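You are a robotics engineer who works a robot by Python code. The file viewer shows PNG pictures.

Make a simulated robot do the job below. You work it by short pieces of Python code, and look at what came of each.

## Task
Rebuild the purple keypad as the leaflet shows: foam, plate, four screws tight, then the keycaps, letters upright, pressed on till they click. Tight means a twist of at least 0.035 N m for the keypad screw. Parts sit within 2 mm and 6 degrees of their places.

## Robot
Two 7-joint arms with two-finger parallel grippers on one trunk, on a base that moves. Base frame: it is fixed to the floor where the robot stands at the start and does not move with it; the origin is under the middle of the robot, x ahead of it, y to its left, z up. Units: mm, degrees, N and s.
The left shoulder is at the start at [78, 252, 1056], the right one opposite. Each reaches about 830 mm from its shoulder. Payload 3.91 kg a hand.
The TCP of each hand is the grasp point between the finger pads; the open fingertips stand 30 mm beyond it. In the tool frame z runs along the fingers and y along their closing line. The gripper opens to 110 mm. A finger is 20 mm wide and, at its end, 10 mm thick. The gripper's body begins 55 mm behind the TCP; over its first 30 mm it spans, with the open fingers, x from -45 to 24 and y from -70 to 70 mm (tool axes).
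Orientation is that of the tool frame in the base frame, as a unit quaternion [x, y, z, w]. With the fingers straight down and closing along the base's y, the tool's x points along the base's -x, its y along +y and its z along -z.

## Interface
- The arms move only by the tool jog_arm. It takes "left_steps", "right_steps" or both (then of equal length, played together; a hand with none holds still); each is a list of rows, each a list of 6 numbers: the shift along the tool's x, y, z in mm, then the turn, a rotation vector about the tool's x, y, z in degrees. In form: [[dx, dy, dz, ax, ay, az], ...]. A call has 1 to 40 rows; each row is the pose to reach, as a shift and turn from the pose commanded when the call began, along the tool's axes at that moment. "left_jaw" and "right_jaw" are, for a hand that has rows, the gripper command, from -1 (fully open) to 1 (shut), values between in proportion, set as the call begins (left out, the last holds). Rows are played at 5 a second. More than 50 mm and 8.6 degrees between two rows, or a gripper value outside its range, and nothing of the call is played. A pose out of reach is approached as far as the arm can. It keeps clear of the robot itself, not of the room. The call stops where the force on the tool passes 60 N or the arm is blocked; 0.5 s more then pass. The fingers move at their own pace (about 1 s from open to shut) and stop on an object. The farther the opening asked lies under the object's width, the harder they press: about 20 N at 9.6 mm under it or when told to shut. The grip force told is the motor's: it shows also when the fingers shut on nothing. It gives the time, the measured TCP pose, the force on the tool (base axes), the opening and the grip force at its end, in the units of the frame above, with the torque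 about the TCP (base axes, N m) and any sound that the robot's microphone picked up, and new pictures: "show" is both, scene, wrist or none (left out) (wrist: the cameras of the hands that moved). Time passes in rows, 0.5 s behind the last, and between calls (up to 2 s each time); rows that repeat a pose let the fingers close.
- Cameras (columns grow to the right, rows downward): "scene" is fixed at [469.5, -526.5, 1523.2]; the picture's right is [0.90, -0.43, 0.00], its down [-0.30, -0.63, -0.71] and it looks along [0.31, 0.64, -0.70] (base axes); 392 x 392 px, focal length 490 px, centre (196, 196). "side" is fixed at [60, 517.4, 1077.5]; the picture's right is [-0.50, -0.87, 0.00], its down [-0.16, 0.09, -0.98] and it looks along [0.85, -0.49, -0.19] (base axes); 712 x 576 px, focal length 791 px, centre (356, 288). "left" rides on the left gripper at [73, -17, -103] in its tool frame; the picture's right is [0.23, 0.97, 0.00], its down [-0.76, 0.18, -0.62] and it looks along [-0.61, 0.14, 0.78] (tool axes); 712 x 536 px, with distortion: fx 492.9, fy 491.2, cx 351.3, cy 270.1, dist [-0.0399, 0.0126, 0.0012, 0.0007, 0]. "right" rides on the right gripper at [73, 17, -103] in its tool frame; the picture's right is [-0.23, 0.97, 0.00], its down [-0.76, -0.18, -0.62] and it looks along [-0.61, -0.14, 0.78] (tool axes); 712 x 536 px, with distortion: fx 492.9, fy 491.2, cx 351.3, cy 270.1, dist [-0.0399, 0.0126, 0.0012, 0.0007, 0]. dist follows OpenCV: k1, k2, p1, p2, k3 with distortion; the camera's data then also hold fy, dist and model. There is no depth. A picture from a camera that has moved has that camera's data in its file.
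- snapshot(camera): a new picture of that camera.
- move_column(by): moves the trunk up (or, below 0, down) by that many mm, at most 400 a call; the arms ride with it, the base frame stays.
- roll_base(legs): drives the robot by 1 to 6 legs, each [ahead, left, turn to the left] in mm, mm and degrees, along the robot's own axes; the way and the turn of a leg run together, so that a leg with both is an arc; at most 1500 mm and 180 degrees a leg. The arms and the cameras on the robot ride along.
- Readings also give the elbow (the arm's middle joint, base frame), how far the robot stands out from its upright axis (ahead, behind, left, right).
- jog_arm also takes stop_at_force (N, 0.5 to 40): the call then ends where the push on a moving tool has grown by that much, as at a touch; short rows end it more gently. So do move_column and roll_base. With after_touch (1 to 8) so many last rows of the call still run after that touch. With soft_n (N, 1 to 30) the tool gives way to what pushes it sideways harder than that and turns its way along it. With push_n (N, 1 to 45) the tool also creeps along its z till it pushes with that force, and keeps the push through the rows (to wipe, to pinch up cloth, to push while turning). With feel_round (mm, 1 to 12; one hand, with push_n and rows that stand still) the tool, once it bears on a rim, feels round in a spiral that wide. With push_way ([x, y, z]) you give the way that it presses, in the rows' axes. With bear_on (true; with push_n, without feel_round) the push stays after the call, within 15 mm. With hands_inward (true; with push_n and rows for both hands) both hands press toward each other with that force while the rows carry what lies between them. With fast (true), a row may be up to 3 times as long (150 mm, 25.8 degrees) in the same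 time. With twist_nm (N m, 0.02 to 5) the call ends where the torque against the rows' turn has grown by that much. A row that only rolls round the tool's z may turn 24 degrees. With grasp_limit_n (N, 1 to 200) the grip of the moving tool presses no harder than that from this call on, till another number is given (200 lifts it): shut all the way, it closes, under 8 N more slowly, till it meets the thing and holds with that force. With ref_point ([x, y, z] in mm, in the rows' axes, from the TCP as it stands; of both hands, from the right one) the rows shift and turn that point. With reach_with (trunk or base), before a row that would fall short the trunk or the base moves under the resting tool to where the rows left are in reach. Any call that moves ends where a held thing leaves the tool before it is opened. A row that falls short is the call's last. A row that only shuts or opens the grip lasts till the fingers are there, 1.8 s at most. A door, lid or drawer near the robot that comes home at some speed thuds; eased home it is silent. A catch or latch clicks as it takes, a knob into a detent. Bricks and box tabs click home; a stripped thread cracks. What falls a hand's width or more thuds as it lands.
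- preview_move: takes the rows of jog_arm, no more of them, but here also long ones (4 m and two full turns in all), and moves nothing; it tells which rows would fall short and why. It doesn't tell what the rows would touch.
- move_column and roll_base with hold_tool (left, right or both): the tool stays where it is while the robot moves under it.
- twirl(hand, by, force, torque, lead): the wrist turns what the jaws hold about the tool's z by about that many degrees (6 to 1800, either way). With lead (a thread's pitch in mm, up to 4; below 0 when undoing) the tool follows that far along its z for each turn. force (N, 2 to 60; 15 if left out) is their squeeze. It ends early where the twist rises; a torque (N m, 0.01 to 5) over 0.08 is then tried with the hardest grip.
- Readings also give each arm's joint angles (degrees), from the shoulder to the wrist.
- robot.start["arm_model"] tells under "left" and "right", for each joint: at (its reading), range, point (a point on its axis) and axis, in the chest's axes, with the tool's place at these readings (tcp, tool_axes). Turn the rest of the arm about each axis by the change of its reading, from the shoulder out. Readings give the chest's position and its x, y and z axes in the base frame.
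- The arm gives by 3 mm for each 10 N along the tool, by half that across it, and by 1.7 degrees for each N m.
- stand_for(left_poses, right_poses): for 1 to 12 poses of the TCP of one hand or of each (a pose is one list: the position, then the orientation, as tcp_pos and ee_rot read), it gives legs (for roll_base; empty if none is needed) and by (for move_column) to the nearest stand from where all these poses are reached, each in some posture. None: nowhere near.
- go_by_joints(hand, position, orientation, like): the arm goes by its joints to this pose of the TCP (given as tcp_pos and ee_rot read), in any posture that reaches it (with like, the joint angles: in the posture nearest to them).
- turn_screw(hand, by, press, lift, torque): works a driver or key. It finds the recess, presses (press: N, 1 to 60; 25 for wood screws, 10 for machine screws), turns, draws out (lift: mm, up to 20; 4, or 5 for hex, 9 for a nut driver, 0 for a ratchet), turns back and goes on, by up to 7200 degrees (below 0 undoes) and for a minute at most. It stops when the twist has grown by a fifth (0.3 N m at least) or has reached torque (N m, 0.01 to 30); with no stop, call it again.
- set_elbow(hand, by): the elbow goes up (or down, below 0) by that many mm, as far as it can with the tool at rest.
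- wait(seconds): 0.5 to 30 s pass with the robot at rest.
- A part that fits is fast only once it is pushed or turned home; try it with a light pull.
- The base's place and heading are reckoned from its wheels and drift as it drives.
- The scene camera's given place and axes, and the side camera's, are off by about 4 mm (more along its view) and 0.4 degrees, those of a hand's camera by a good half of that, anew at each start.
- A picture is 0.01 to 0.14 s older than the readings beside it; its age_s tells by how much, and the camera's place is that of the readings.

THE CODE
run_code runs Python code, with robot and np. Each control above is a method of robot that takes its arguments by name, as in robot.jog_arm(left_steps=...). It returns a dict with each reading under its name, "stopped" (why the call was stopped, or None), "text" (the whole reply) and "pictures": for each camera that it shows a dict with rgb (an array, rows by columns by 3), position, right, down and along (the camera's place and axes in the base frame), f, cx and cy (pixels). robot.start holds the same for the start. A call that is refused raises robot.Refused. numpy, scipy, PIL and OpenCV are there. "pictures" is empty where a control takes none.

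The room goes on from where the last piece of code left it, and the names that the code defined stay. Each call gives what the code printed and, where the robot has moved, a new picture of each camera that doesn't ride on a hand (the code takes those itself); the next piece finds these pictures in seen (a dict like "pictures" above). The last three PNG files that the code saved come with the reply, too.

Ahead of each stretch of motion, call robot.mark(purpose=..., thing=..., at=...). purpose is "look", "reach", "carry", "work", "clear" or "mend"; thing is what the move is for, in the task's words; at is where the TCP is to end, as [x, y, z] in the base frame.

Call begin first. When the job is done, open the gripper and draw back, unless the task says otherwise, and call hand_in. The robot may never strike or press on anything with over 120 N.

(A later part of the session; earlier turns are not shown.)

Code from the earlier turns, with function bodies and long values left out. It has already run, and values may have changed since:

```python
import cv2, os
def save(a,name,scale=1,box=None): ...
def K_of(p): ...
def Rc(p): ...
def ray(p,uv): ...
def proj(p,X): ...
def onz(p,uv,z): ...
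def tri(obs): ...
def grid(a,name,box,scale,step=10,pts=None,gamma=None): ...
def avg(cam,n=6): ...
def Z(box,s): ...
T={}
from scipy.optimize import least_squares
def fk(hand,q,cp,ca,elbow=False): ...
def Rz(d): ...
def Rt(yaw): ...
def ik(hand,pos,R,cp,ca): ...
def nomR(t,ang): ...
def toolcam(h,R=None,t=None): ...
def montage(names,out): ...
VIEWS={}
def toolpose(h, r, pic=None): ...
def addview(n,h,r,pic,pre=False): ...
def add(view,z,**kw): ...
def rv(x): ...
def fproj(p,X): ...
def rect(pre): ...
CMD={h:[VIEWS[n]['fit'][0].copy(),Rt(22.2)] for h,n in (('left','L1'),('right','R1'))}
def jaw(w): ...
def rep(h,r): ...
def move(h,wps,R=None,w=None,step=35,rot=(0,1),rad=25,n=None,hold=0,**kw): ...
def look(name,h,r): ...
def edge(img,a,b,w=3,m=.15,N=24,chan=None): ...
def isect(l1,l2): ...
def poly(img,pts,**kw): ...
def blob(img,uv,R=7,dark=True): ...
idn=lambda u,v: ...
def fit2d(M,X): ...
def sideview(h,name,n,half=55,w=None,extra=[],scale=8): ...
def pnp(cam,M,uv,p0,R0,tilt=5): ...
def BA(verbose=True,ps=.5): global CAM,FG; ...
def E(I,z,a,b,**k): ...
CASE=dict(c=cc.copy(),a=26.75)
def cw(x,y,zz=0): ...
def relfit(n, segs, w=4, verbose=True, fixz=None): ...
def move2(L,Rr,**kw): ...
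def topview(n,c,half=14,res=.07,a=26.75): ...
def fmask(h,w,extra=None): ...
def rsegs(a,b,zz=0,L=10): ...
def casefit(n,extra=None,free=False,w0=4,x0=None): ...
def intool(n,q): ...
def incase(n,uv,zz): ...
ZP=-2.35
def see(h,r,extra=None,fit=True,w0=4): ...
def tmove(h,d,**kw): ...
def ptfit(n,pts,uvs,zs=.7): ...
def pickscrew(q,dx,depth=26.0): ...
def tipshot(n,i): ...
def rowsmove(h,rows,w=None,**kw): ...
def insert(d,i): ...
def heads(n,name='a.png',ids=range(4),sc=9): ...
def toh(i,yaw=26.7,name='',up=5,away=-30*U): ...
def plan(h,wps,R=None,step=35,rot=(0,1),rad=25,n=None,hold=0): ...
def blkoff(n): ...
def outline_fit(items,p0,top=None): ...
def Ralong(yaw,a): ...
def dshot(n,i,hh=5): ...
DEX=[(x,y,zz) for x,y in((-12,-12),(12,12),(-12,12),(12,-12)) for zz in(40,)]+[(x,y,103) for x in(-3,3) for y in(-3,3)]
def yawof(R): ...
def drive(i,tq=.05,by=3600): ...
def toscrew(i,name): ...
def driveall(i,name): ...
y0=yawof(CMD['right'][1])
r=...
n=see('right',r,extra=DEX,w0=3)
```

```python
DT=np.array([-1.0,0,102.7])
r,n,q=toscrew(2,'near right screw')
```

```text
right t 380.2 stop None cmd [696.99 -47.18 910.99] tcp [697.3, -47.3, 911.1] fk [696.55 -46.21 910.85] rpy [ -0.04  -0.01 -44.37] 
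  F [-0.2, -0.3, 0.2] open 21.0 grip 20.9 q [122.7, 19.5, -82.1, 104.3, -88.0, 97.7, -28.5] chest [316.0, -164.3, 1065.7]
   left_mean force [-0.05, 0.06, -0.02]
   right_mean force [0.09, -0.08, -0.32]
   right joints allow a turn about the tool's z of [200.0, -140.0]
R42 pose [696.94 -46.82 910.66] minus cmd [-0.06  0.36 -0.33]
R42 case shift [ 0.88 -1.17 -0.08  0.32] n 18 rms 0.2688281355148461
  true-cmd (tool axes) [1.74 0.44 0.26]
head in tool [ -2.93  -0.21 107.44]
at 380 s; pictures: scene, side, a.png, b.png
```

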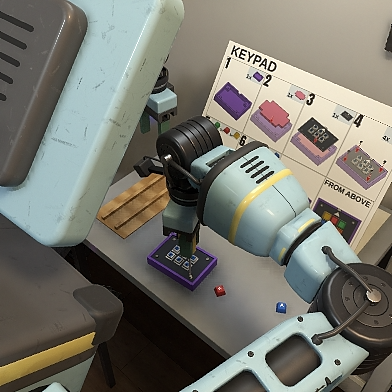

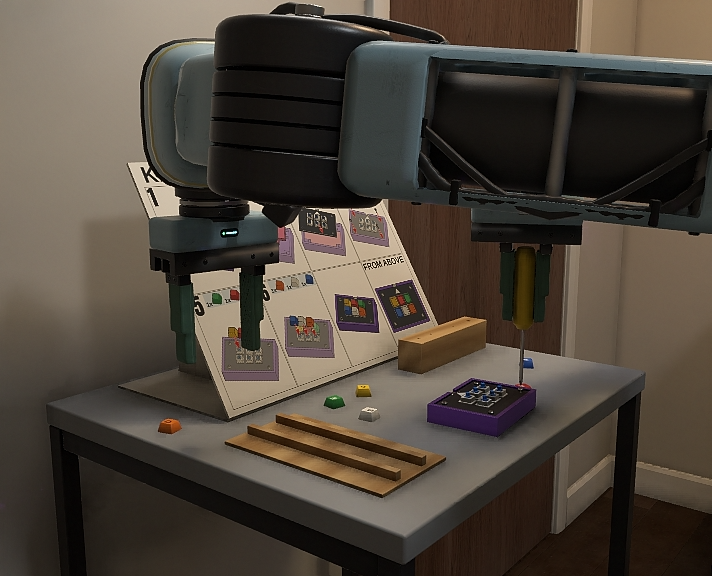

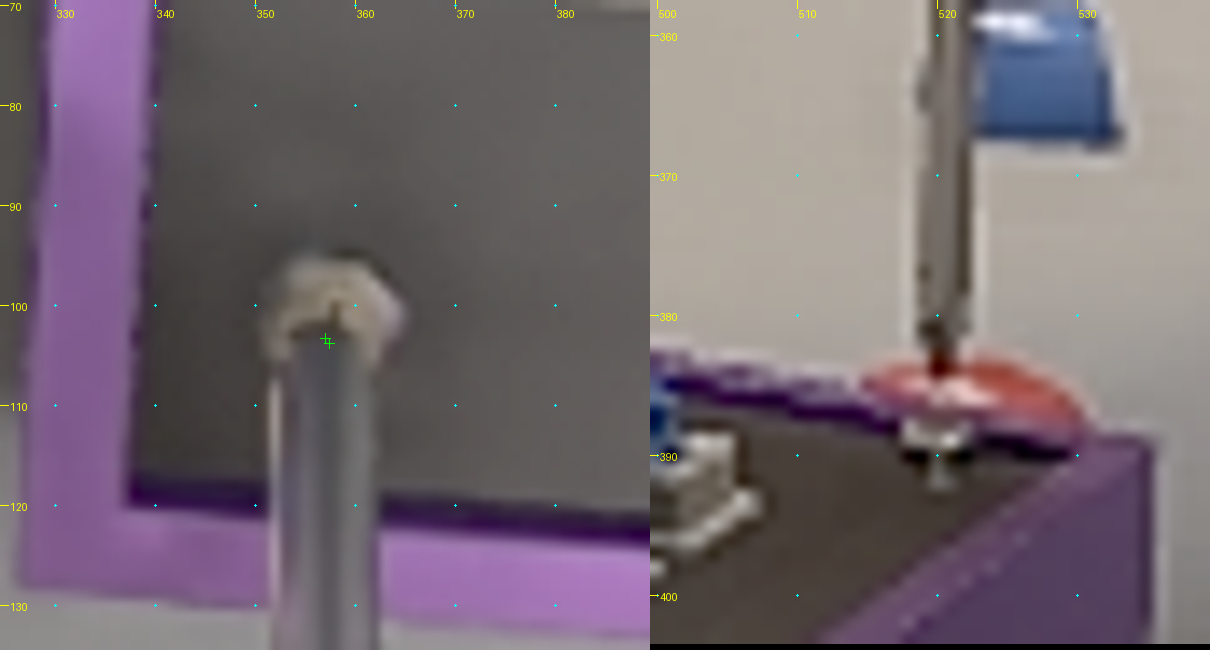

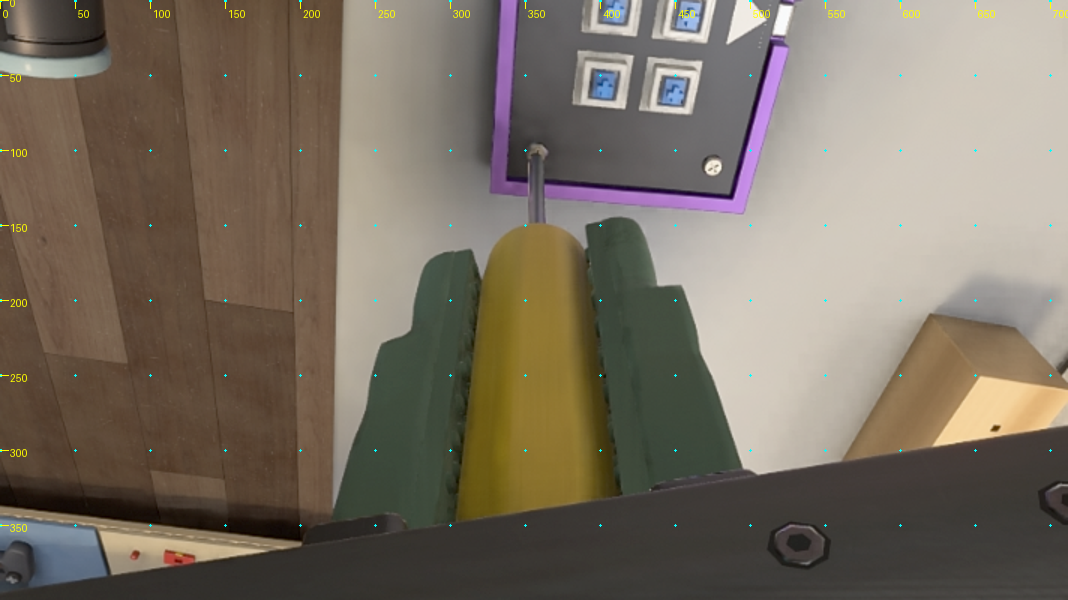

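```python
DT=onz(toolcam('right'),(356.8,103.4),102.5);d=onz(toolcam('right'),(357.7,102.4),107.5)-DT;print(DT,d)
r=tmove('right',[d[0]*.9,d[1],0],n=1)
CASE['c'][:2]+=[.4,-.6]
r,n=driveall(2,'near right screw')
```

```text
[ -0.91  -0.1  102.5 ] [-1.45  0.12  5.  ]
right t 380.7 stop None cmd [698.01 -48.01 910.99] tcp [699.7, -48.4, 911.8] fk [698.48 -46.95 910.87] rpy [  0.    -0.03 -44.43] 
  F [0.6, 0.5, -0.2] open 21.0 grip 19.4 q [122.7, 19.7, -82.1, 104.2, -88.1, 97.7, -28.7] chest [315.9, -164.3, 1065.7]
   right joints allow a turn about the tool's z of [200.0, -140.0]
right t 441.2 stop None cmd [698.44 -48.08 908.92] tcp [698.3, -48.5, 908.6] fk [698.58 -47.65 909.23] rpy [  0.34   0.99 168.85] 
  F [-0.2, 0.1, -0.2] open 20.3 grip 19.6 q [118.1, 18.7, -77.1, 104.5, -92.2, 102.9, 118.4] chest [315.9, -164.3, 1065.6]
   turned 850.0
  torque [0.01, 0.01, 0.03] elbow [758.7, -341.6, 1037.2]
R43 pose [698.16 -47.93 908.53] minus cmd [-0.28  0.14 -0.39]
R43 case shift [ 0.24  0.24  0.95 -0.22] n 30 rms 0.312805676256759
  true-cmd (tool axes) [-0.51  0.19  1.33]
head in tool [ -1.79  -0.35 107.07]
right t 477.7 stop the twist has grown cmd [698.03 -48.76 902.72] tcp [698.4, -49.2, 902.1] fk [697.67 -48.31 903.33] rpy [   0.22    1.14 -115.55] 
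  F [-0.8, -0.3, -1.3] open 20.3 grip 20.1 q [118.6, 19.9, -78.6, 105.7, -92.1, 100.0, 42.9] chest [315.8, -164.3, 1065.2]
   turned 647.0
  torque [0.02, -0.01, -0.01] elbow [758.0, -350.7, 1034.6]
R44 pose [697.73 -48.78 902.98] minus cmd [-0.3  -0.03  0.26]
R44 case shift [-0.04 -0.32 -0.25  0.01] n 21 rms 0.3212373339232
  true-cmd (tool axes) [ 0.16 -0.36 -0.51]
head in tool [ -1.93  -0.09 102.72]
at 478 s; pictures: scene, side, a.png, b.png
```

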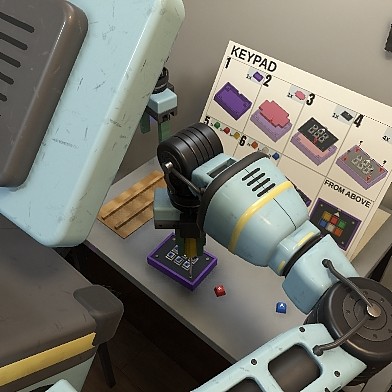

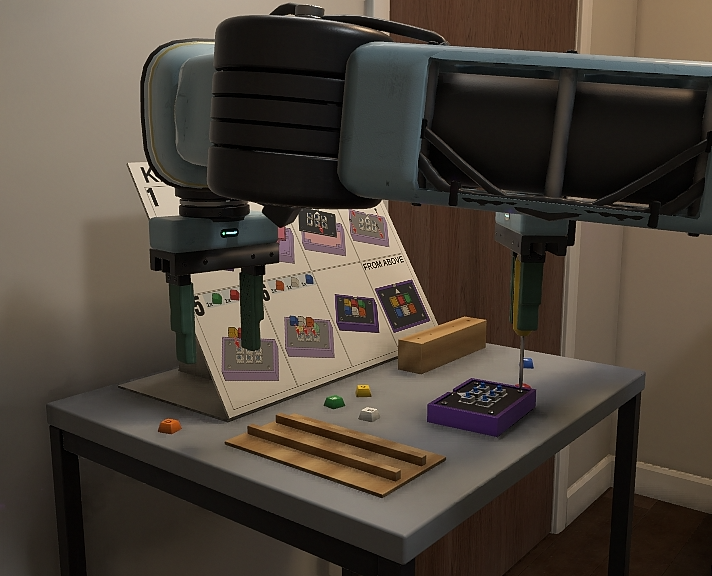

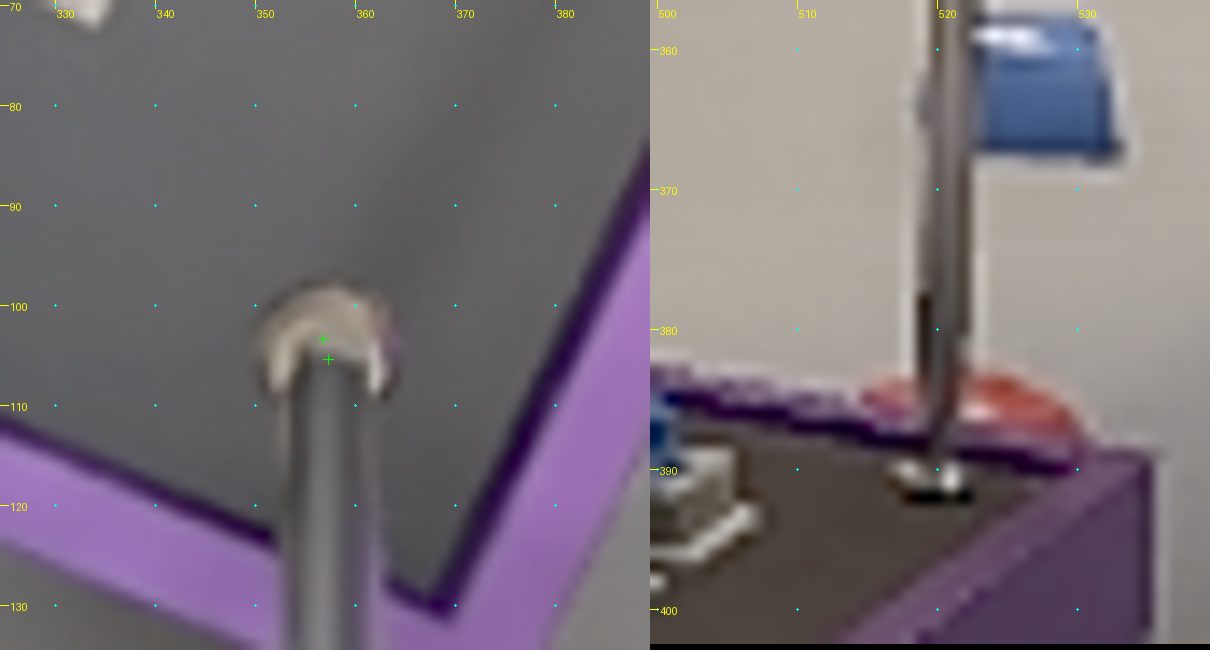

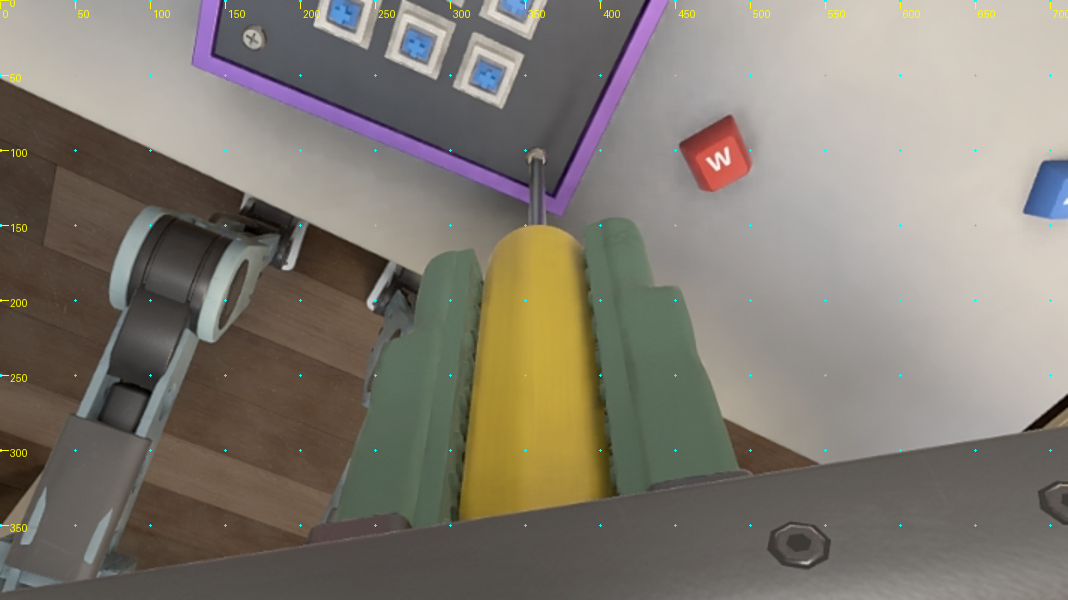

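```python
DT=onz(toolcam('right'),(357.2,105.4),102.5);print(DT)
DH=onz(CAM['R30'],(359.6,84.3),819.65);print(DH,T['drv_hole'])
R=Rt(165)@rv([0,.6,0]);g=(DH+T['drv_hole'])/2+[0,0,7]-R@DT
robot.mark(purpose='carry',thing='screwdriver',at=list(g-[0,0,41]))
p=CMD['right'][0]
r=move('right',[p+[0,0,36],g+[0,0,16],g],R,step=36,rad=15,rot=(.15,.92),hold=2)
n=see('right',r,fit=False)
uv=blob(VIEWS[n]['rgb'],fproj(CAM[n],DH),11);print(uv,onz(CAM[n],uv,819.65)-(VIEWS[n]['p']+VIEWS[n]['R']@DT))
grid(VIEWS[n]['rgb'],'a.png',(300,60,420,200),6,step=10,pts=list(proj(toolcam('right'),[DT]))+[uv],gamma=.7)
```

```text
[ -1.79  -0.12 102.5 ]
[ 930.27 -151.49  819.65] [ 931.36 -151.59  819.7 ]
right t 480.7 stop None cmd [ 931.48 -151.84  929.19] tcp [930.9, -150.9, 928.5] fk [ 931.12 -151.21  928.99] rpy [ -0.03   0.63 165.18] 
  F [0.2, -0.5, -0.6] open 20.3 grip 19.8 q [124.4, 29.5, -81.0, 69.3, -92.7, 99.6, 76.7] chest [315.9, -164.4, 1065.5]
   left_mean force [0.42, 0.49, -0.15]
   right_mean force [0.04, -0.42, -0.35]
   right joints allow a turn about the tool's z of [90.0, -240.0]
R45 pose [ 931.   -150.71  928.8 ] minus cmd [-0.47  1.13 -0.38]
[360.1  99.5] [-0.39 -1.26 -6.64]
at 481 s; pictures: scene, side, a.png
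```

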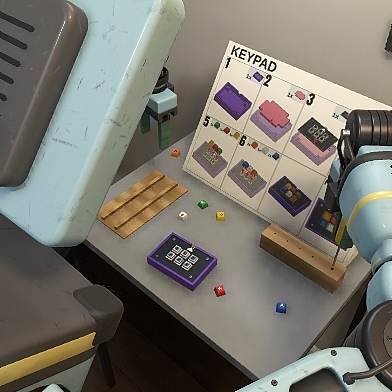

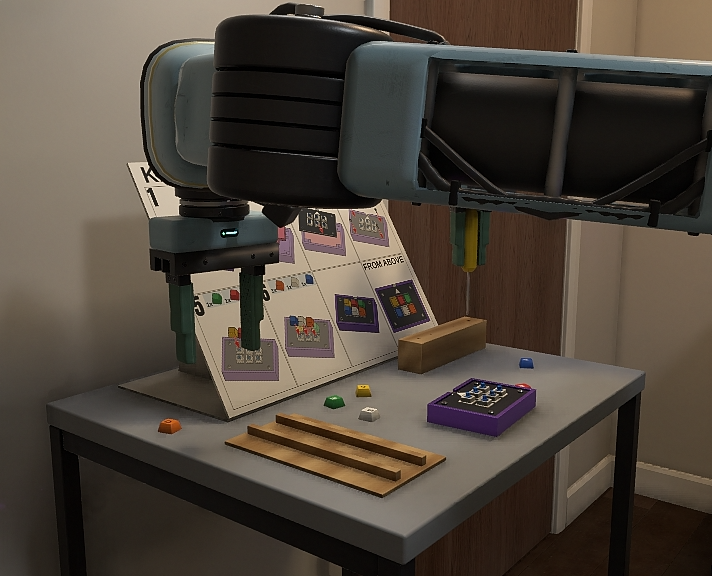

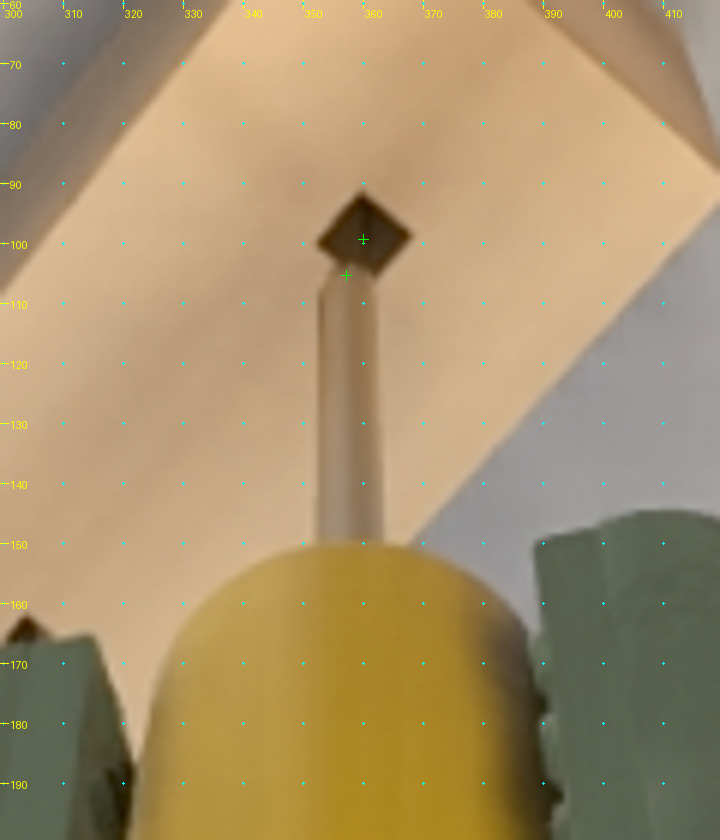

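```python
p=CMD['right'][0]+[-.5,-.9,0]
r=move('right',[p+[0,0,-3],[p[0],p[1],887.6]],step=10,rad=1,stop_at_force=8)
n=see('right',r,fit=False)
grid(VIEWS[n]['rgb'],'a.png',(300,60,420,200),4,step=50,gamma=.7)
# keycap shape and poses from the closest earlier pictures
VIEWS['R12'].pop('fit',None)
save(np.vstack([np.hstack([topview(n_,T[k],half=16,res=.07) for n_,k in row]) for row in [[('R32','Q'),('R12','W'),('R38','E')],[('R31','A'),('R38','S'),('R44','W')]]]),'b.png')
```

```text
right t 482.8 stop None cmd [ 930.98 -152.74  887.6 ] tcp [931.0, -152.2, 887.9] fk [ 930.87 -151.76  888.39] rpy [  0.03   0.66 165.21] 
  F [-0.5, -0.3, 1.1] open 20.3 grip 20.3 q [120.7, 30.2, -82.0, 70.6, -94.6, 95.9, 77.0] chest [315.8, -164.4, 1065.6]
   right joints allow a turn about the tool's z of [90.0, -250.0]
R46 pose [ 930.95 -151.81  887.72] minus cmd [-0.02  0.93  0.12]
at 483 s; pictures: scene, side, a.png, b.png
```

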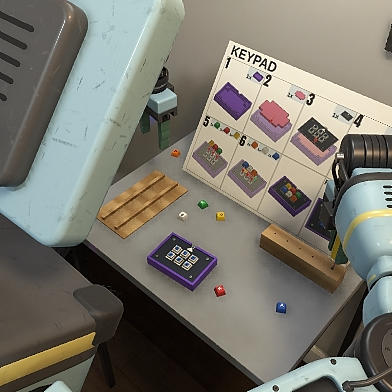

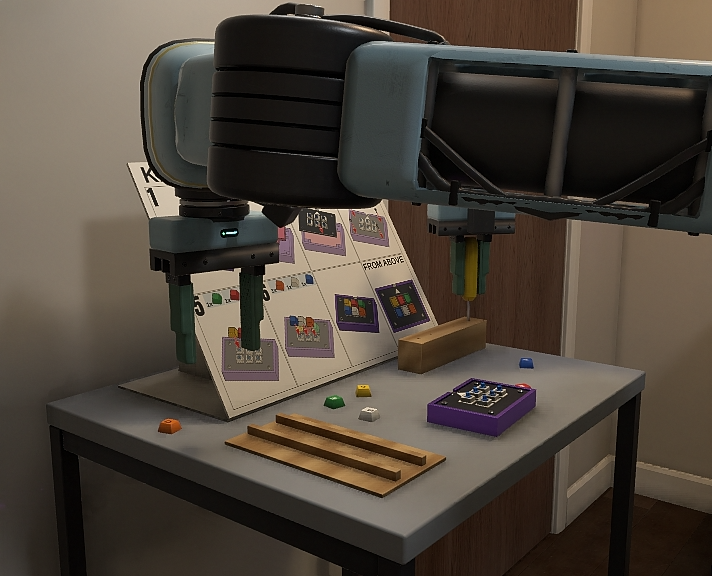

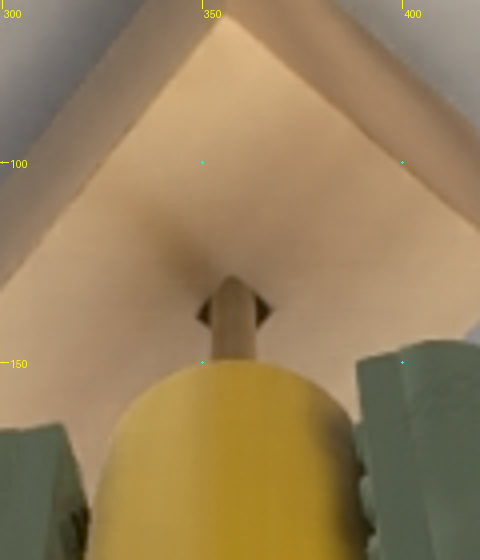

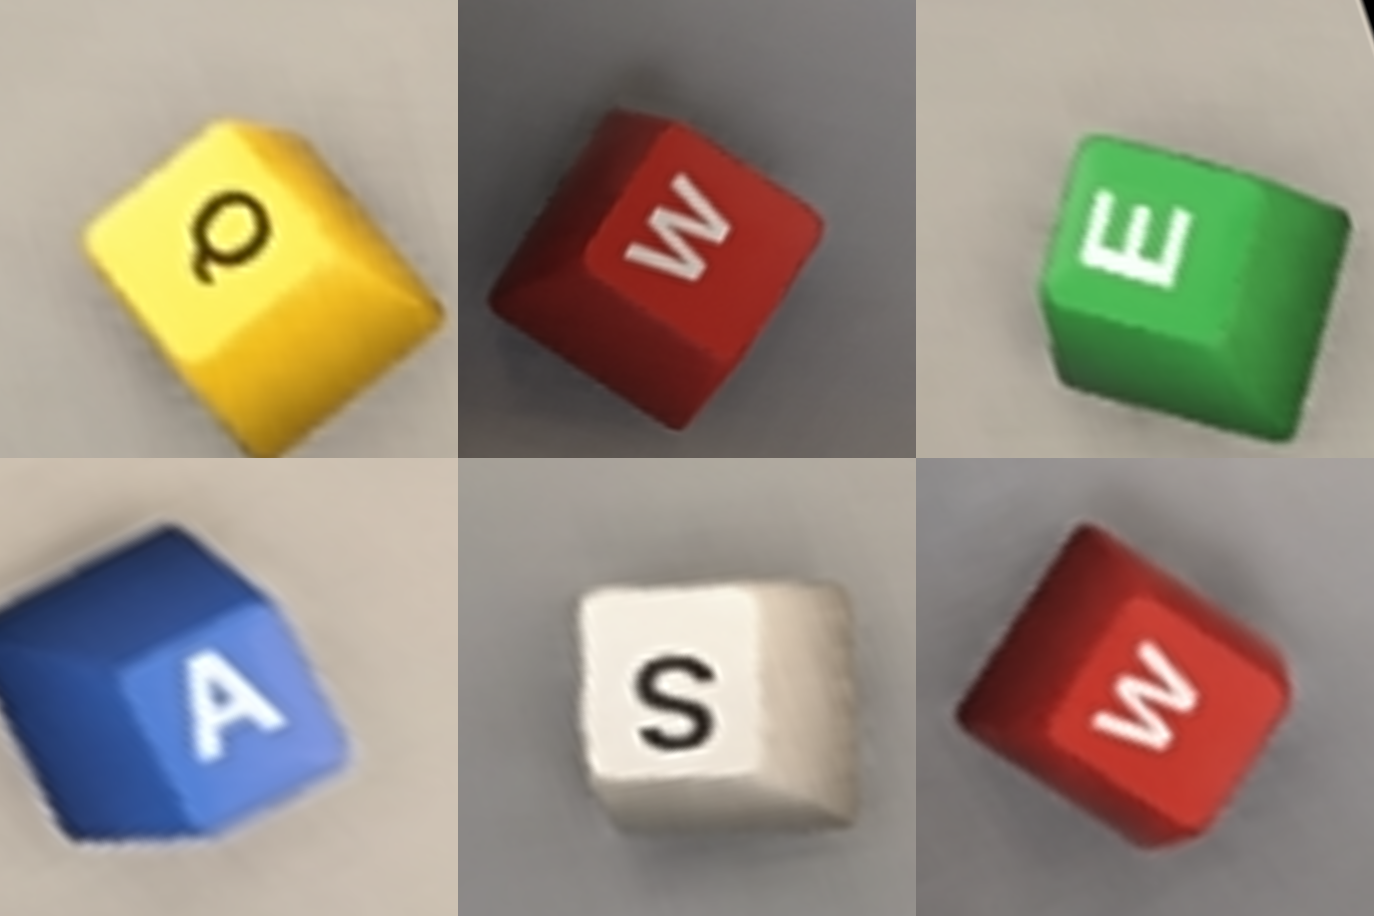

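```python
SHP=np.array([9.,6.7,6.25,0.,8.5])  # base half, top half x, top half y, top offset, height
ZT=780.7
def capverts(S):
    b,tx,ty,ox,hh=S;sg=[(1,1),(-1,1),(-1,-1),(1,-1)]
    return np.array([(b*i,b*j,0) for i,j in sg]+[(tx*i+ox,ty*j,hh) for i,j in sg])
def capedges(cam,c,R,S=None):
    Vv=capverts(SHP if S is None else S);W=c+Vv@R.T;out=[]
    for i in range(4):
        j=(i+1)%4;nn=np.cross(W[j]-W[i],W[4+i]-W[i]);nn/=np.linalg.norm(nn);d=cam['position']-W[i];vis=nn@d/np.linalg.norm(d)
        if vis>.03: out.append((i,j))
        if vis>.2 or vis<-.02: out.append((4+i,4+j))
    return out
def capmeas(cam,I,c,R,w,m=None):
    Vv=capverts(SHP);o=[]
    for i,j in capedges(cam,c,R):
        for t0,t1 in((.14,.5),(.5,.86)):
            a,b=[fproj(cam,c+R@(Vv[i]+(Vv[j]-Vv[i])*t)) for t in(t0,t1)]
            if any(not(2<u[0]<709 and 2<u[1]<533) or (m is not None and m[int(u[1]),int(u[0])]) for u in(a,b)):continue
            o.append((i,j,(t0+t1)/2,edge(I,a,b,w=w,m=0,N=8)))
    return o
def capres(cam,c,R,S,ms):
    Vv=capverts(S);o=[]
    for i,j,t,l in ms:
        a,b=fproj(cam,c+R@Vv[i]),fproj(cam,c+R@Vv[j]);d=(b-a)/np.linalg.norm(b-a);o.append(np.dot(l[0]-a,[-d[1],d[0]]))
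    return np.array(o)
def capfit(n,c,a,ws=(4,2.5,1.5,1.25),zs=.05,show=None,mask=True,cam=None):
    v=VIEWS[n];cam=cam or CAM[n];I=v['rgb'];c=np.array(c,float);x=np.zeros(4);m=fmask(v['h'],v['r'][v['h']+'_opening']) if mask else None
    if m is not None:m=cv2.erode(m,np.ones((7,7),np.uint8))
    for w in ws:
        ms=capmeas(cam,I,c+x[:3],Rz(a+x[3]),w,m)
        s=least_squares(lambda x:np.r_[capres(cam,c+x[:3],Rz(a+x[3]),SHP,ms)/.3,x[2]/zs,x[:2]/10,x[3]/20],x,loss='soft_l1');x=s.x
    print(n,'cap',c+x[:3],round(a+x[3],1),'n',len(ms),'rms',round(np.sqrt(np.mean(s.fun[:-4]**2))*.3,2))
    if show:
        pts=proj(cam,c+x[:3]+capverts(SHP)@Rz(a+x[3]).T);u,w_=pts.mean(0).astype(int);grid(I,show,(u-65,w_-55,u+65,w_+55),6,step=50,pts=pts,gamma=.7)
    return c+x[:3],a+x[3],ms
A0=dict(Q=-25,W=84,E=102,A=53,S=209,D=36);CAP={};FITS=[]
for k,ns in dict(Q=['R32','R41'],W=['R12','R44'],E=['R38','R41','L13'],A=['R31','R1'],S=['R38','R25','L13'],D=['L13','L1']).items():
    c=T[k]-Rz(A0[k])@[1.5,0,0];c[2]=ZT;f=[capfit(n_,c,A0[k]) for n_ in ns];FITS+=[(n_,)+q for n_,q in zip(ns,f) if n_ not in('R1','L1')]
    CAP[k]=[np.mean([q[0] for q in f],0),np.mean([q[1] for q in f])]
def f(x): return np.concatenate([capres(CAM[n_],c+[x[5+3*i],x[6+3*i],0],Rz(a+x[7+3*i]),x[:5],ms) for i,(n_,c,a,ms) in enumerate(FITS)])/.3
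s=least_squares(f,np.r_[SHP,np.zeros(3*len(FITS))],loss='soft_l1');print(s.x[:5],np.sqrt(np.mean(s.fun**2))*.3);SHP=s.x[:5]
for k,ns in dict(Q=['R32','R41'],W=['R12','R44'],E=['R38','R41','L13'],A=['R31','R1'],S=['R38','R25','L13'],D=['L13','L1']).items():
    f=[capfit(n_,*CAP[k],show='a.png' if n_=='R12' else None) for n_ in ns];CAP[k]=[np.mean([q[0] for q in f],0),np.mean([q[1] for q in f])]
print(CAP)
```

```text
R32 cap [824.7   76.92 780.7 ] -23.6 n 12 rms 0.35
R41 cap [825.1   76.75 780.7 ] -23.5 n 12 rms 0.38
R12 cap [738.88 -86.49 780.7 ] 83.2 n 10 rms 0.37
R44 cap [738.37 -87.33 780.7 ] 83.6 n 14 rms 0.32
R38 cap [806.14 124.12 780.7 ] 102.3 n 10 rms 0.39
R41 cap [807.47 123.66 780.7 ] 101.5 n 12 rms 0.37
L13 cap [809.5  123.57 780.7 ] 101.0 n 12 rms 0.44
R31 cap [ 820.13 -164.29  780.7 ] 53.8 n 12 rms 0.36
R1 cap [ 821.46 -163.91  780.7 ] 53.7 n 12 rms 0.14
R38 cap [754.11 111.57 780.7 ] 208.6 n 10 rms 0.32
R25 cap [752.72 109.92 780.7 ] 208.6 n 12 rms 0.44
L13 cap [755.56 109.66 780.7 ] 208.6 n 12 rms 0.46
L13 cap [824.19 304.42 780.7 ] 33.8 n 12 rms 0.41
L1 cap [822.79 302.7  780.7 ] 33.2 n 12 rms 0.53
[ 8.89  6.7   6.19 -0.11  9.27] 0.2708043904178618
R32 cap [824.57  76.47 780.7 ] -23.8 n 10 rms 0.2
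R41 cap [824.68  76.81 780.7 ] -23.8 n 12 rms 0.23
R12 cap [738.62 -86.27 780.7 ] 83.3 n 12 rms 0.14
R44 cap [738.43 -87.   780.7 ] 83.5 n 12 rms 0.19
R38 cap [806.04 123.87 780.71] 102.0 n 12 rms 0.27
R41 cap [807.01 123.66 780.7 ] 101.6 n 12 rms 0.11
L13 cap [808.97 123.75 780.71] 101.4 n 12 rms 0.22
R31 cap [ 820.07 -163.63  780.7 ] 53.8 n 12 rms 0.08
R1 cap [ 821.18 -163.88  780.7 ] 53.7 n 12 rms 0.12
R38 cap [754.01 111.13 780.7 ] 209.5 n 12 rms 0.39
R25 cap [752.39 109.19 780.7 ] 208.1 n 12 rms 0.32
L13 cap [755.15 109.8  780.71] 208.6 n 12 rms 0.26
L13 cap [824.   304.28 780.7 ] 34.8 n 12 rms 0.27
L1 cap [822.6  302.41 780.7 ] 31.3 n 12 rms 0.52
{'Q': [array([824.63,  76.64, 780.7 ]), np.float64(-23.77462045754355)], 'W': [array([738.53, -86.63, 780.7 ]), np.float64(83.40764446832591)], 'E': [array([807.34, 123.76, 780.7 ]), np.float64(101.68090088268144)], 'A': [array([ 820.62, -163.76,  780.7 ]), np.float64(53.74425281788615)], 'S': [array([753.85, 110.04, 780.7 ]), np.float64(208.71506576314346)], 'D': [array([823.3 , 303.35, 780.7 ]), np.float64(33.078238210748)]}
at 483 s; pictures: a.png
```

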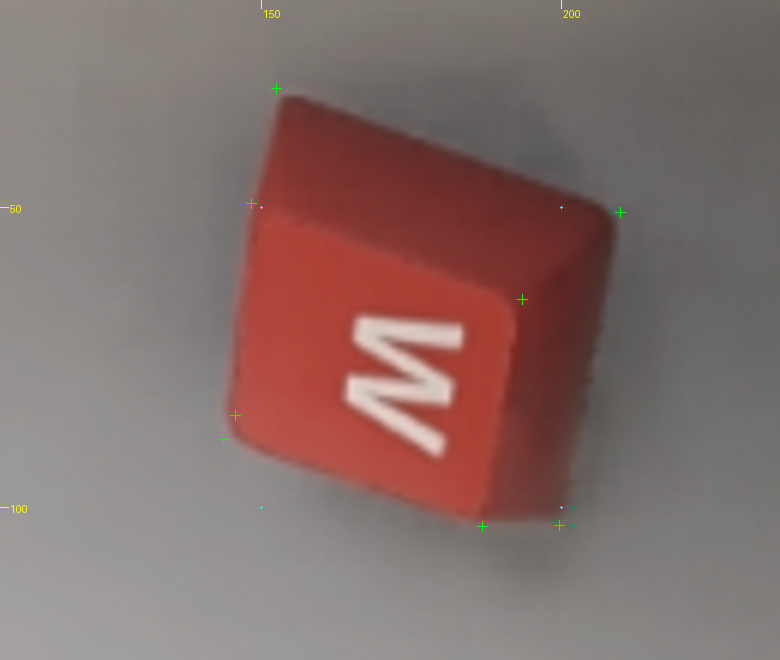

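```python
SHP=np.array([8.92,6.7,6.19,0,9.35])
robot.mark(purpose='clear',thing='screwdriver',at=list(CMD['right'][0]-50*CMD['right'][1][:,0]))
r=rowsmove('right',[[0,0,0]],w=40)
def tocap(h,k,yaw,pre,name,w=26,rot=(.15,.9),roll=None,step=38):
    c=CAP[k][0];robot.mark(purpose='reach',thing=name,at=list(c+[0,0,35.4]))
    R=Rt(yaw)
    r=move(h,list(pre)+[c+[0,0,66],c+[0,0,47]],R if roll is None else roll,w=w,step=step,rad=20,rot=rot,hold=2)
    n=see(h,r,fit=False);c,a,_=capfit(n,*CAP[k],ws=(6,4,2.5,1.5,1.25),show='a.png');v=VIEWS[n]
    q=v['R'].T@(c-v['p']);da=(a-yawof(v['R'])+45)%90-45;print('cap in tool',q,'dyaw',da);return r,n,q,da
p=CMD['right'][0]
r,n,q,da=tocap('right','W',263.4,[p-60*CMD['right'][1][:,0]],'red keycap',w=36,rot=(.28,.92))
```

```text
right t 483.4 stop None cmd [ 930.98 -152.74  887.6 ] tcp [932.1, -151.0, 886.8] fk [ 931.17 -151.67  887.27] rpy [  0.02   0.68 165.21] 
  F [0.6, -0.1, -0.2] open 40.3 grip 0.0 q [120.6, 30.2, -82.0, 70.6, -94.7, 95.8, 77.0] chest [315.9, -164.3, 1065.5]
   left_mean force [-0.11, 0.12, 0.12]
   right_mean force [0.02, -0.33, 0.82]
   right joints allow a turn about the tool's z of [90.0, -250.0]
right t 487.6 stop None cmd [738.53 -86.63 827.7 ] tcp [739.0, -86.4, 827.0] fk [737.59 -86.3  827.32] rpy [  0.     0.02 -96.48] 
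  F [0.3, 0.7, -0.3] open 36.3 grip 0.1 q [115.9, 27.8, -88.2, 105.2, -96.2, 90.2, 16.0] chest [315.9, -164.3, 1065.7]
   left_mean force [-0.18, 0.26, 0.06]
   right_mean force [0.3, -0.05, -0.09]
   right joints allow a turn about the tool's z of [160.0, -180.0]
R47 pose [738.09 -86.26 826.83] minus cmd [-0.43  0.37 -0.87]
R47 cap [739.17 -85.35 780.69] 82.6 n 12 rms 0.38
cap in tool [ 1.    0.97 46.14] dyaw -0.9079741791482547
at 488 s; pictures: scene, side, a.png
```

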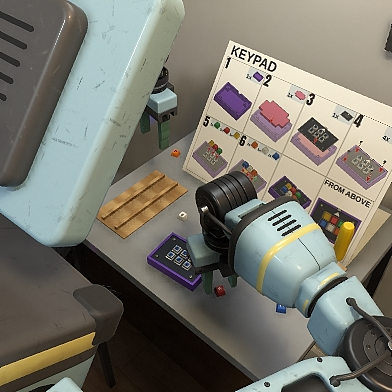

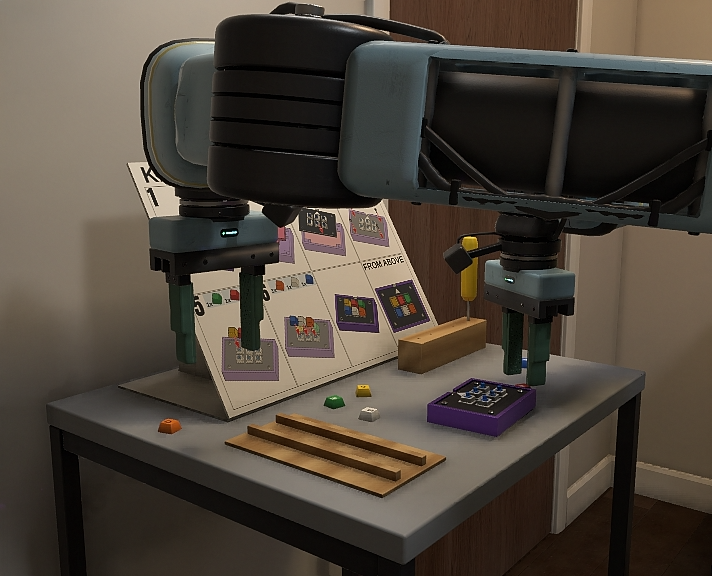

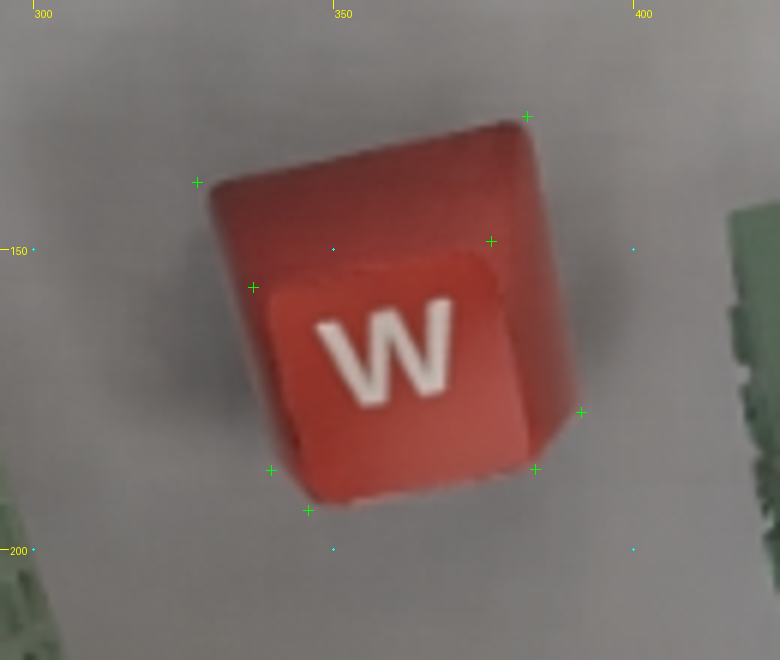

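```python
def gripcap(h,q,da,depth=35.4,lim=8):
    r=move(h,[CMD[h][0]+CMD[h][1]@[q[0]*.8,q[1]*.8,0]+[0,0,ZT+depth-CMD[h][0][2]]],-da,n=3,w=26)
    r=rowsmove(h,[[0,0,0]],w=0,grasp_limit_n=lim);return r
r=gripcap('right',q,da)
n=see('right',r,fit=False);v=VIEWS[n];c,a,_=capfit(n,v['p']*[1,1,0]+[0,0,ZT],CAP['W'][1],ws=(5,3,2,1.5,1.25),show='c.png');CIN=v['R'].T@(c-v['p']);print(CIN,a-yawof(v['R']))
KEY=dict(Q=(9.5,19),W=(9.5,0),E=(9.5,-19),A=(-9.5,19),S=(-9.5,0),D=(-9.5,-19));ZS=ZP+10.35
CEX=[(x,y,zz) for x in(-10,10) for y in(-10,10) for zz in(26,37)]
def tokey(h,k,yaw,name,roll=None,up=4,hi=856):
    R=Rt(yaw);g=cw(*KEY[k],ZS+up)-R@CIN;p=CMD[h][0]
    robot.mark(purpose='carry',thing=name,at=list(g-[0,0,up+4]))
    r=move(h,[[p[0],p[1],hi],[g[0],g[1],hi+4],g],R if roll is None else roll,step=30,rad=12,rot=(.15,.9),hold=3)
    n=see(h,r,extra=CEX);return r,n
def keyshot(n,k):
    v=VIEWS[n];c=toolcam(v['h'])
    grid(v['rgb'],'a.png',(200,40,520,290),4,step=50,gamma=.7,pts=[fproj(c,intool(n,[*KEY[j],ZS])) for j in KEY])
    sd=avg('side');grid(sd['rgb'],'b.png',(440,355,525,420),12,step=20,gamma=.6)
if 12<r['right_opening']<19:
    r,n=tokey('right','W',208.1,'red keycap');print('stem',intool(n,[*KEY['W'],ZS]));keyshot(n,'W')
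```

```text
right t 488.8 stop None cmd [739.39 -85.93 816.1 ] tcp [739.6, -84.9, 816.9] fk [738.97 -84.73 815.69] rpy [ -0.02   0.03 -97.57] 
  F [0.2, -0.3, -0.4] open 26.2 grip 0.0 q [114.8, 27.5, -88.8, 104.4, -97.4, 89.3, 16.7] chest [315.9, -164.3, 1065.7]
   right joints allow a turn about the tool's z of [160.0, -180.0]
right t 489.9 stop None cmd [739.39 -85.93 816.1 ] tcp [739.1, -85.1, 817.6] fk [738.49 -84.6  817.14] rpy [  0.03   0.09 -97.53] 
  F [-0.1, -0.4, 3.9] open 13.8 grip 7.4 q [114.9, 27.5, -88.7, 104.5, -97.3, 89.4, 16.7] chest [315.7, -164.3, 1065.7]
   left_mean force [-0.06, -0.24, -0.19]
   right_mean force [-0.06, 0.08, 1.38]
   right joints allow a turn about the tool's z of [160.0, -180.0]
R48 pose [738.79 -84.99 816.67] minus cmd [-0.6   0.93  0.57]
R48 cap [738.63 -85.43 780.7 ] 80.4 n 4 rms 0.4
[-0.52 -0.12 35.97] 177.96325120108315
right t 490.8 stop stopped in row 3 (right hand): the held thing left the tool; the commanded pose is now the measured one cmd [738.51 -82.15 849.61] tcp [738.4, -82.0, 850.4] fk [738.61 -82.3  848.81] rpy [   0.05    0.16 -107.6 ] 
  F [-0.7, -0.3, -0.7] open 0.0 grip 11.5 q [117.3, 27.2, -86.2, 104.8, -94.5, 92.4, 27.2] chest [315.8, -164.1, 1065.7]
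   right joints allow a turn about the tool's z of [140.0, -200.0]
   stopped in row 3 (right hand) the held thing left the tool; the commanded pose is now the measured one
R49 pose [738.1  -82.1  848.97] minus cmd [-0.4   0.05 -0.64]
R49 case shift [-1.43 -0.47 -4.39 -0.74] n 23 rms 0.270065606980712
  true-cmd (tool axes) [ 0.82  0.82 -3.74]
stem [ 72.19 -53.29  44.87]
at 491 s; pictures: scene, side, c.png, a.png, b.png
```

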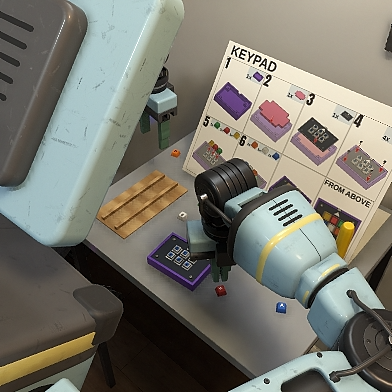

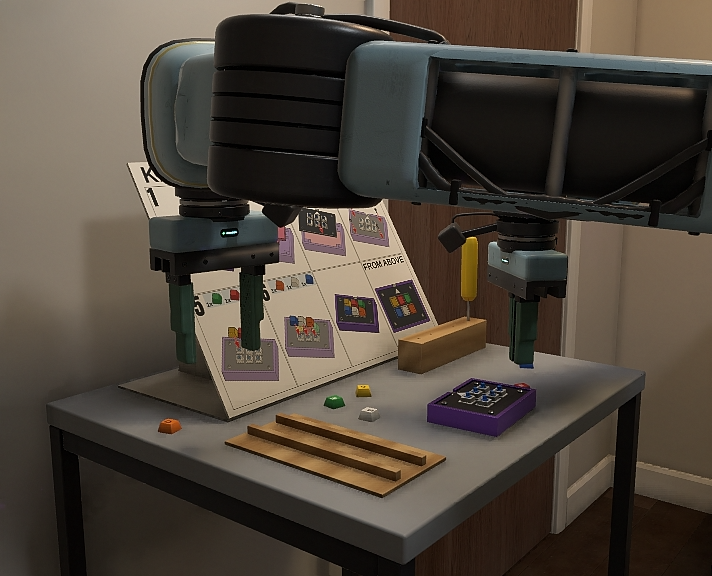

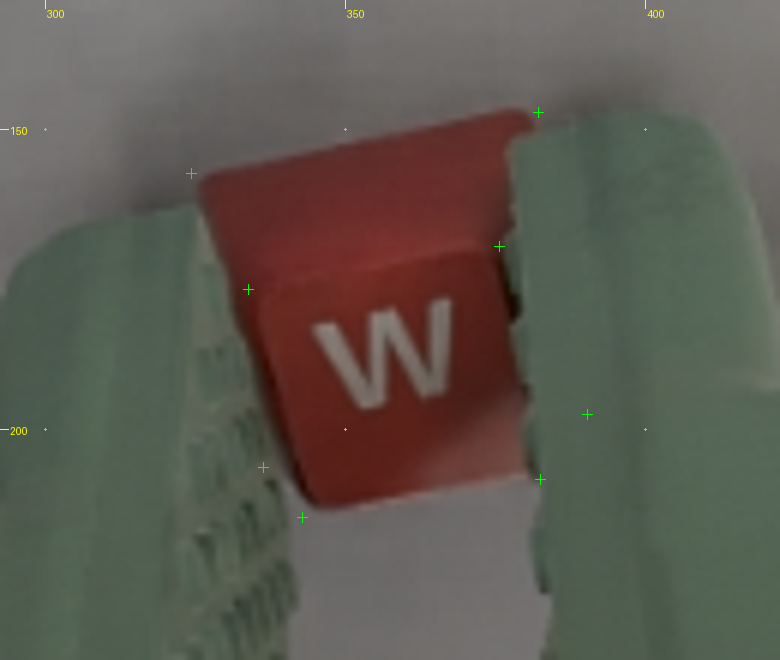

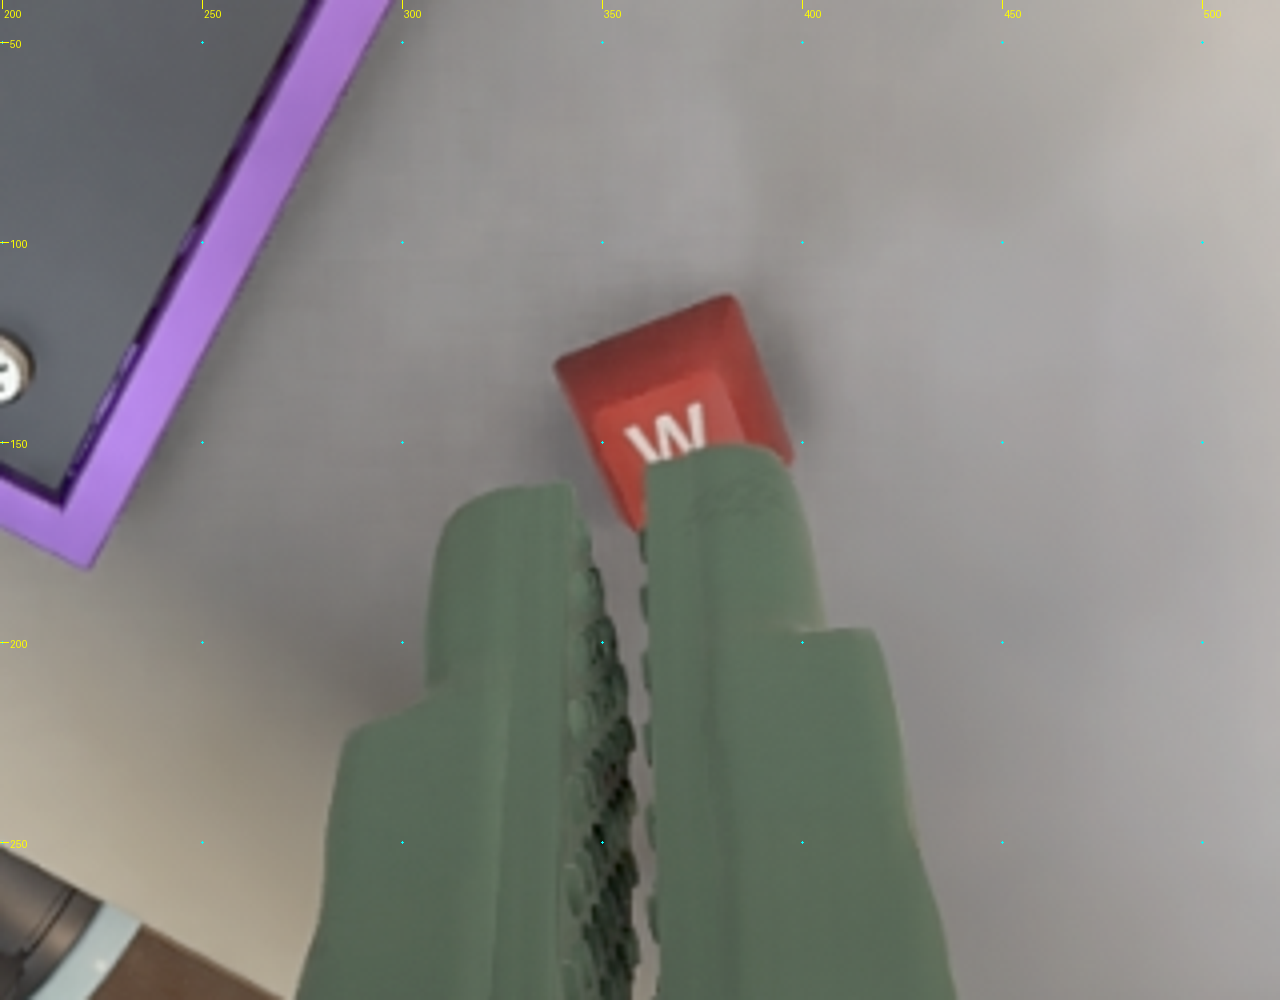

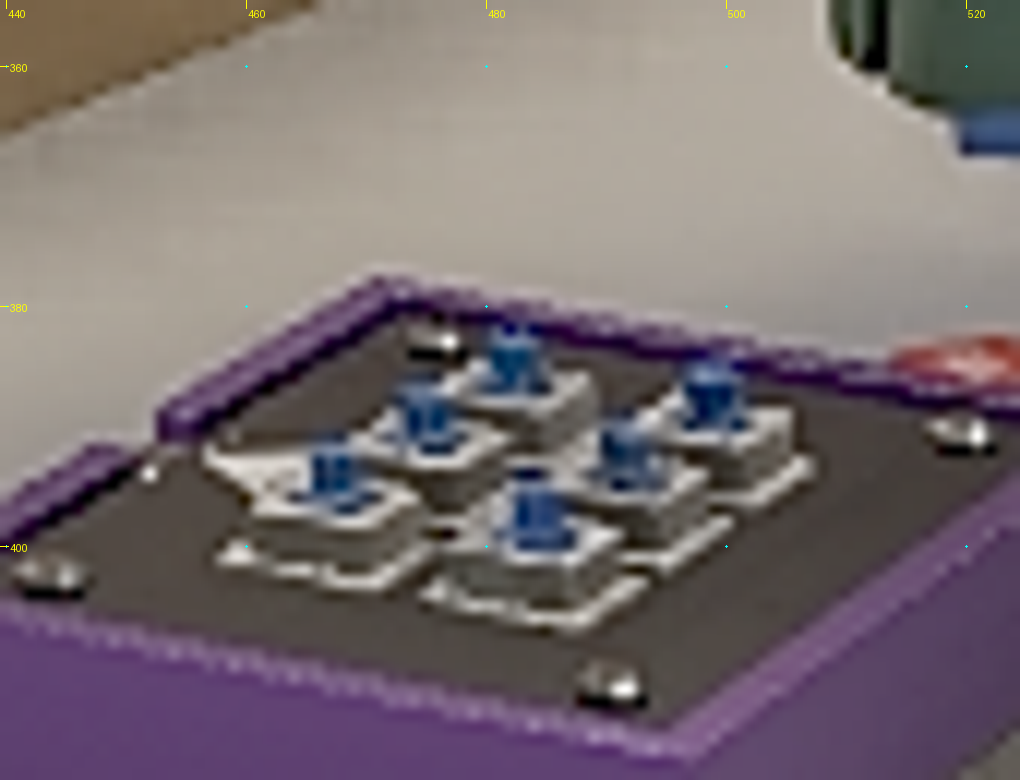

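```python
CMD['right']=[VIEWS[n]['p'].copy(),VIEWS[n]['R'].copy()]
c0=onz(CAM[n],(368,150),ZT+9.35);c0[2]=ZT
c,a,_=capfit(n,c0-[0,1,0],82,ws=(6,4,2.5,1.5,1.25),show='c.png');CAP['W']=[c,a]
robot.mark(purpose='mend',thing='red keycap',at=list(c+[0,0,31.2]))
r=move('right',[c+[0,0,46]],Rt(a+180),w=26,step=12,hold=1)
n=see('right',r,fit=False);c,a,_=capfit(n,*CAP['W'],ws=(6,4,2.5,1.5,1.25),show='a.png');v=VIEWS[n]
q=v['R'].T@(c-v['p']);da=(a-yawof(v['R'])+45)%90-45;print('cap in tool',q,'dyaw',da)
r=gripcap('right',q,da,depth=31.2,lim=3)
n=see('right',r,fit=False)
grid(VIEWS[n]['rgb'],'b.png',(295,130,425,240),6,step=50,gamma=.7)
```

```text
R49 cap [740.15 -86.72 780.7 ] 81.2 n 7 rms 0.18
right t 492.0 stop None cmd [740.15 -86.72 826.7 ] tcp [740.3, -87.5, 825.0] fk [739.25 -87.09 825.86] rpy [  0.04   0.21 -98.87] 
  F [0.2, -0.4, 0.2] open 25.7 grip 0.2 q [115.3, 28.0, -87.7, 105.1, -96.7, 90.4, 18.0] chest [315.9, -164.3, 1065.7]
   right joints allow a turn about the tool's z of [150.0, -190.0]
R50 pose [739.67 -87.45 825.33] minus cmd [-0.48 -0.73 -1.37]
R50 cap [740.29 -85.31 780.69] 82.0 n 12 rms 0.42
cap in tool [ 2.04  0.25 44.65] dyaw 0.8829777177448932
right t 492.9 stop None cmd [740.6  -85.13 811.9 ] tcp [741.2, -84.8, 811.2] fk [741.   -85.08 812.22] rpy [  0.05   0.2  -97.89] 
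  F [0.0, -0.3, 0.6] open 25.7 grip 0.0 q [114.1, 27.6, -88.5, 104.1, -98.1, 89.3, 16.6] chest [315.9, -164.3, 1065.7]
   right joints allow a turn about the tool's z of [160.0, -190.0]
right t 494.4 stop None cmd [740.6  -85.13 811.9 ] tcp [741.7, -85.1, 811.3] fk [741.6  -85.1  812.14] rpy [  0.06   0.2  -97.89] 
  F [0.0, 0.3, -0.2] open 17.1 grip 4.0 q [114.1, 27.6, -88.5, 104.0, -98.1, 89.3, 16.5] chest [315.9, -164.3, 1065.7]
   left_mean force [0.25, 0.04, -0.25]
   right_mean force [0.03, -0.27, -0.1]
   right joints allow a turn about the tool's z of [160.0, -190.0]
R51 pose [741.43 -85.11 811.19] minus cmd [ 0.83  0.02 -0.71]
at 494 s; pictures: scene, side, c.png, a.png, b.png
```

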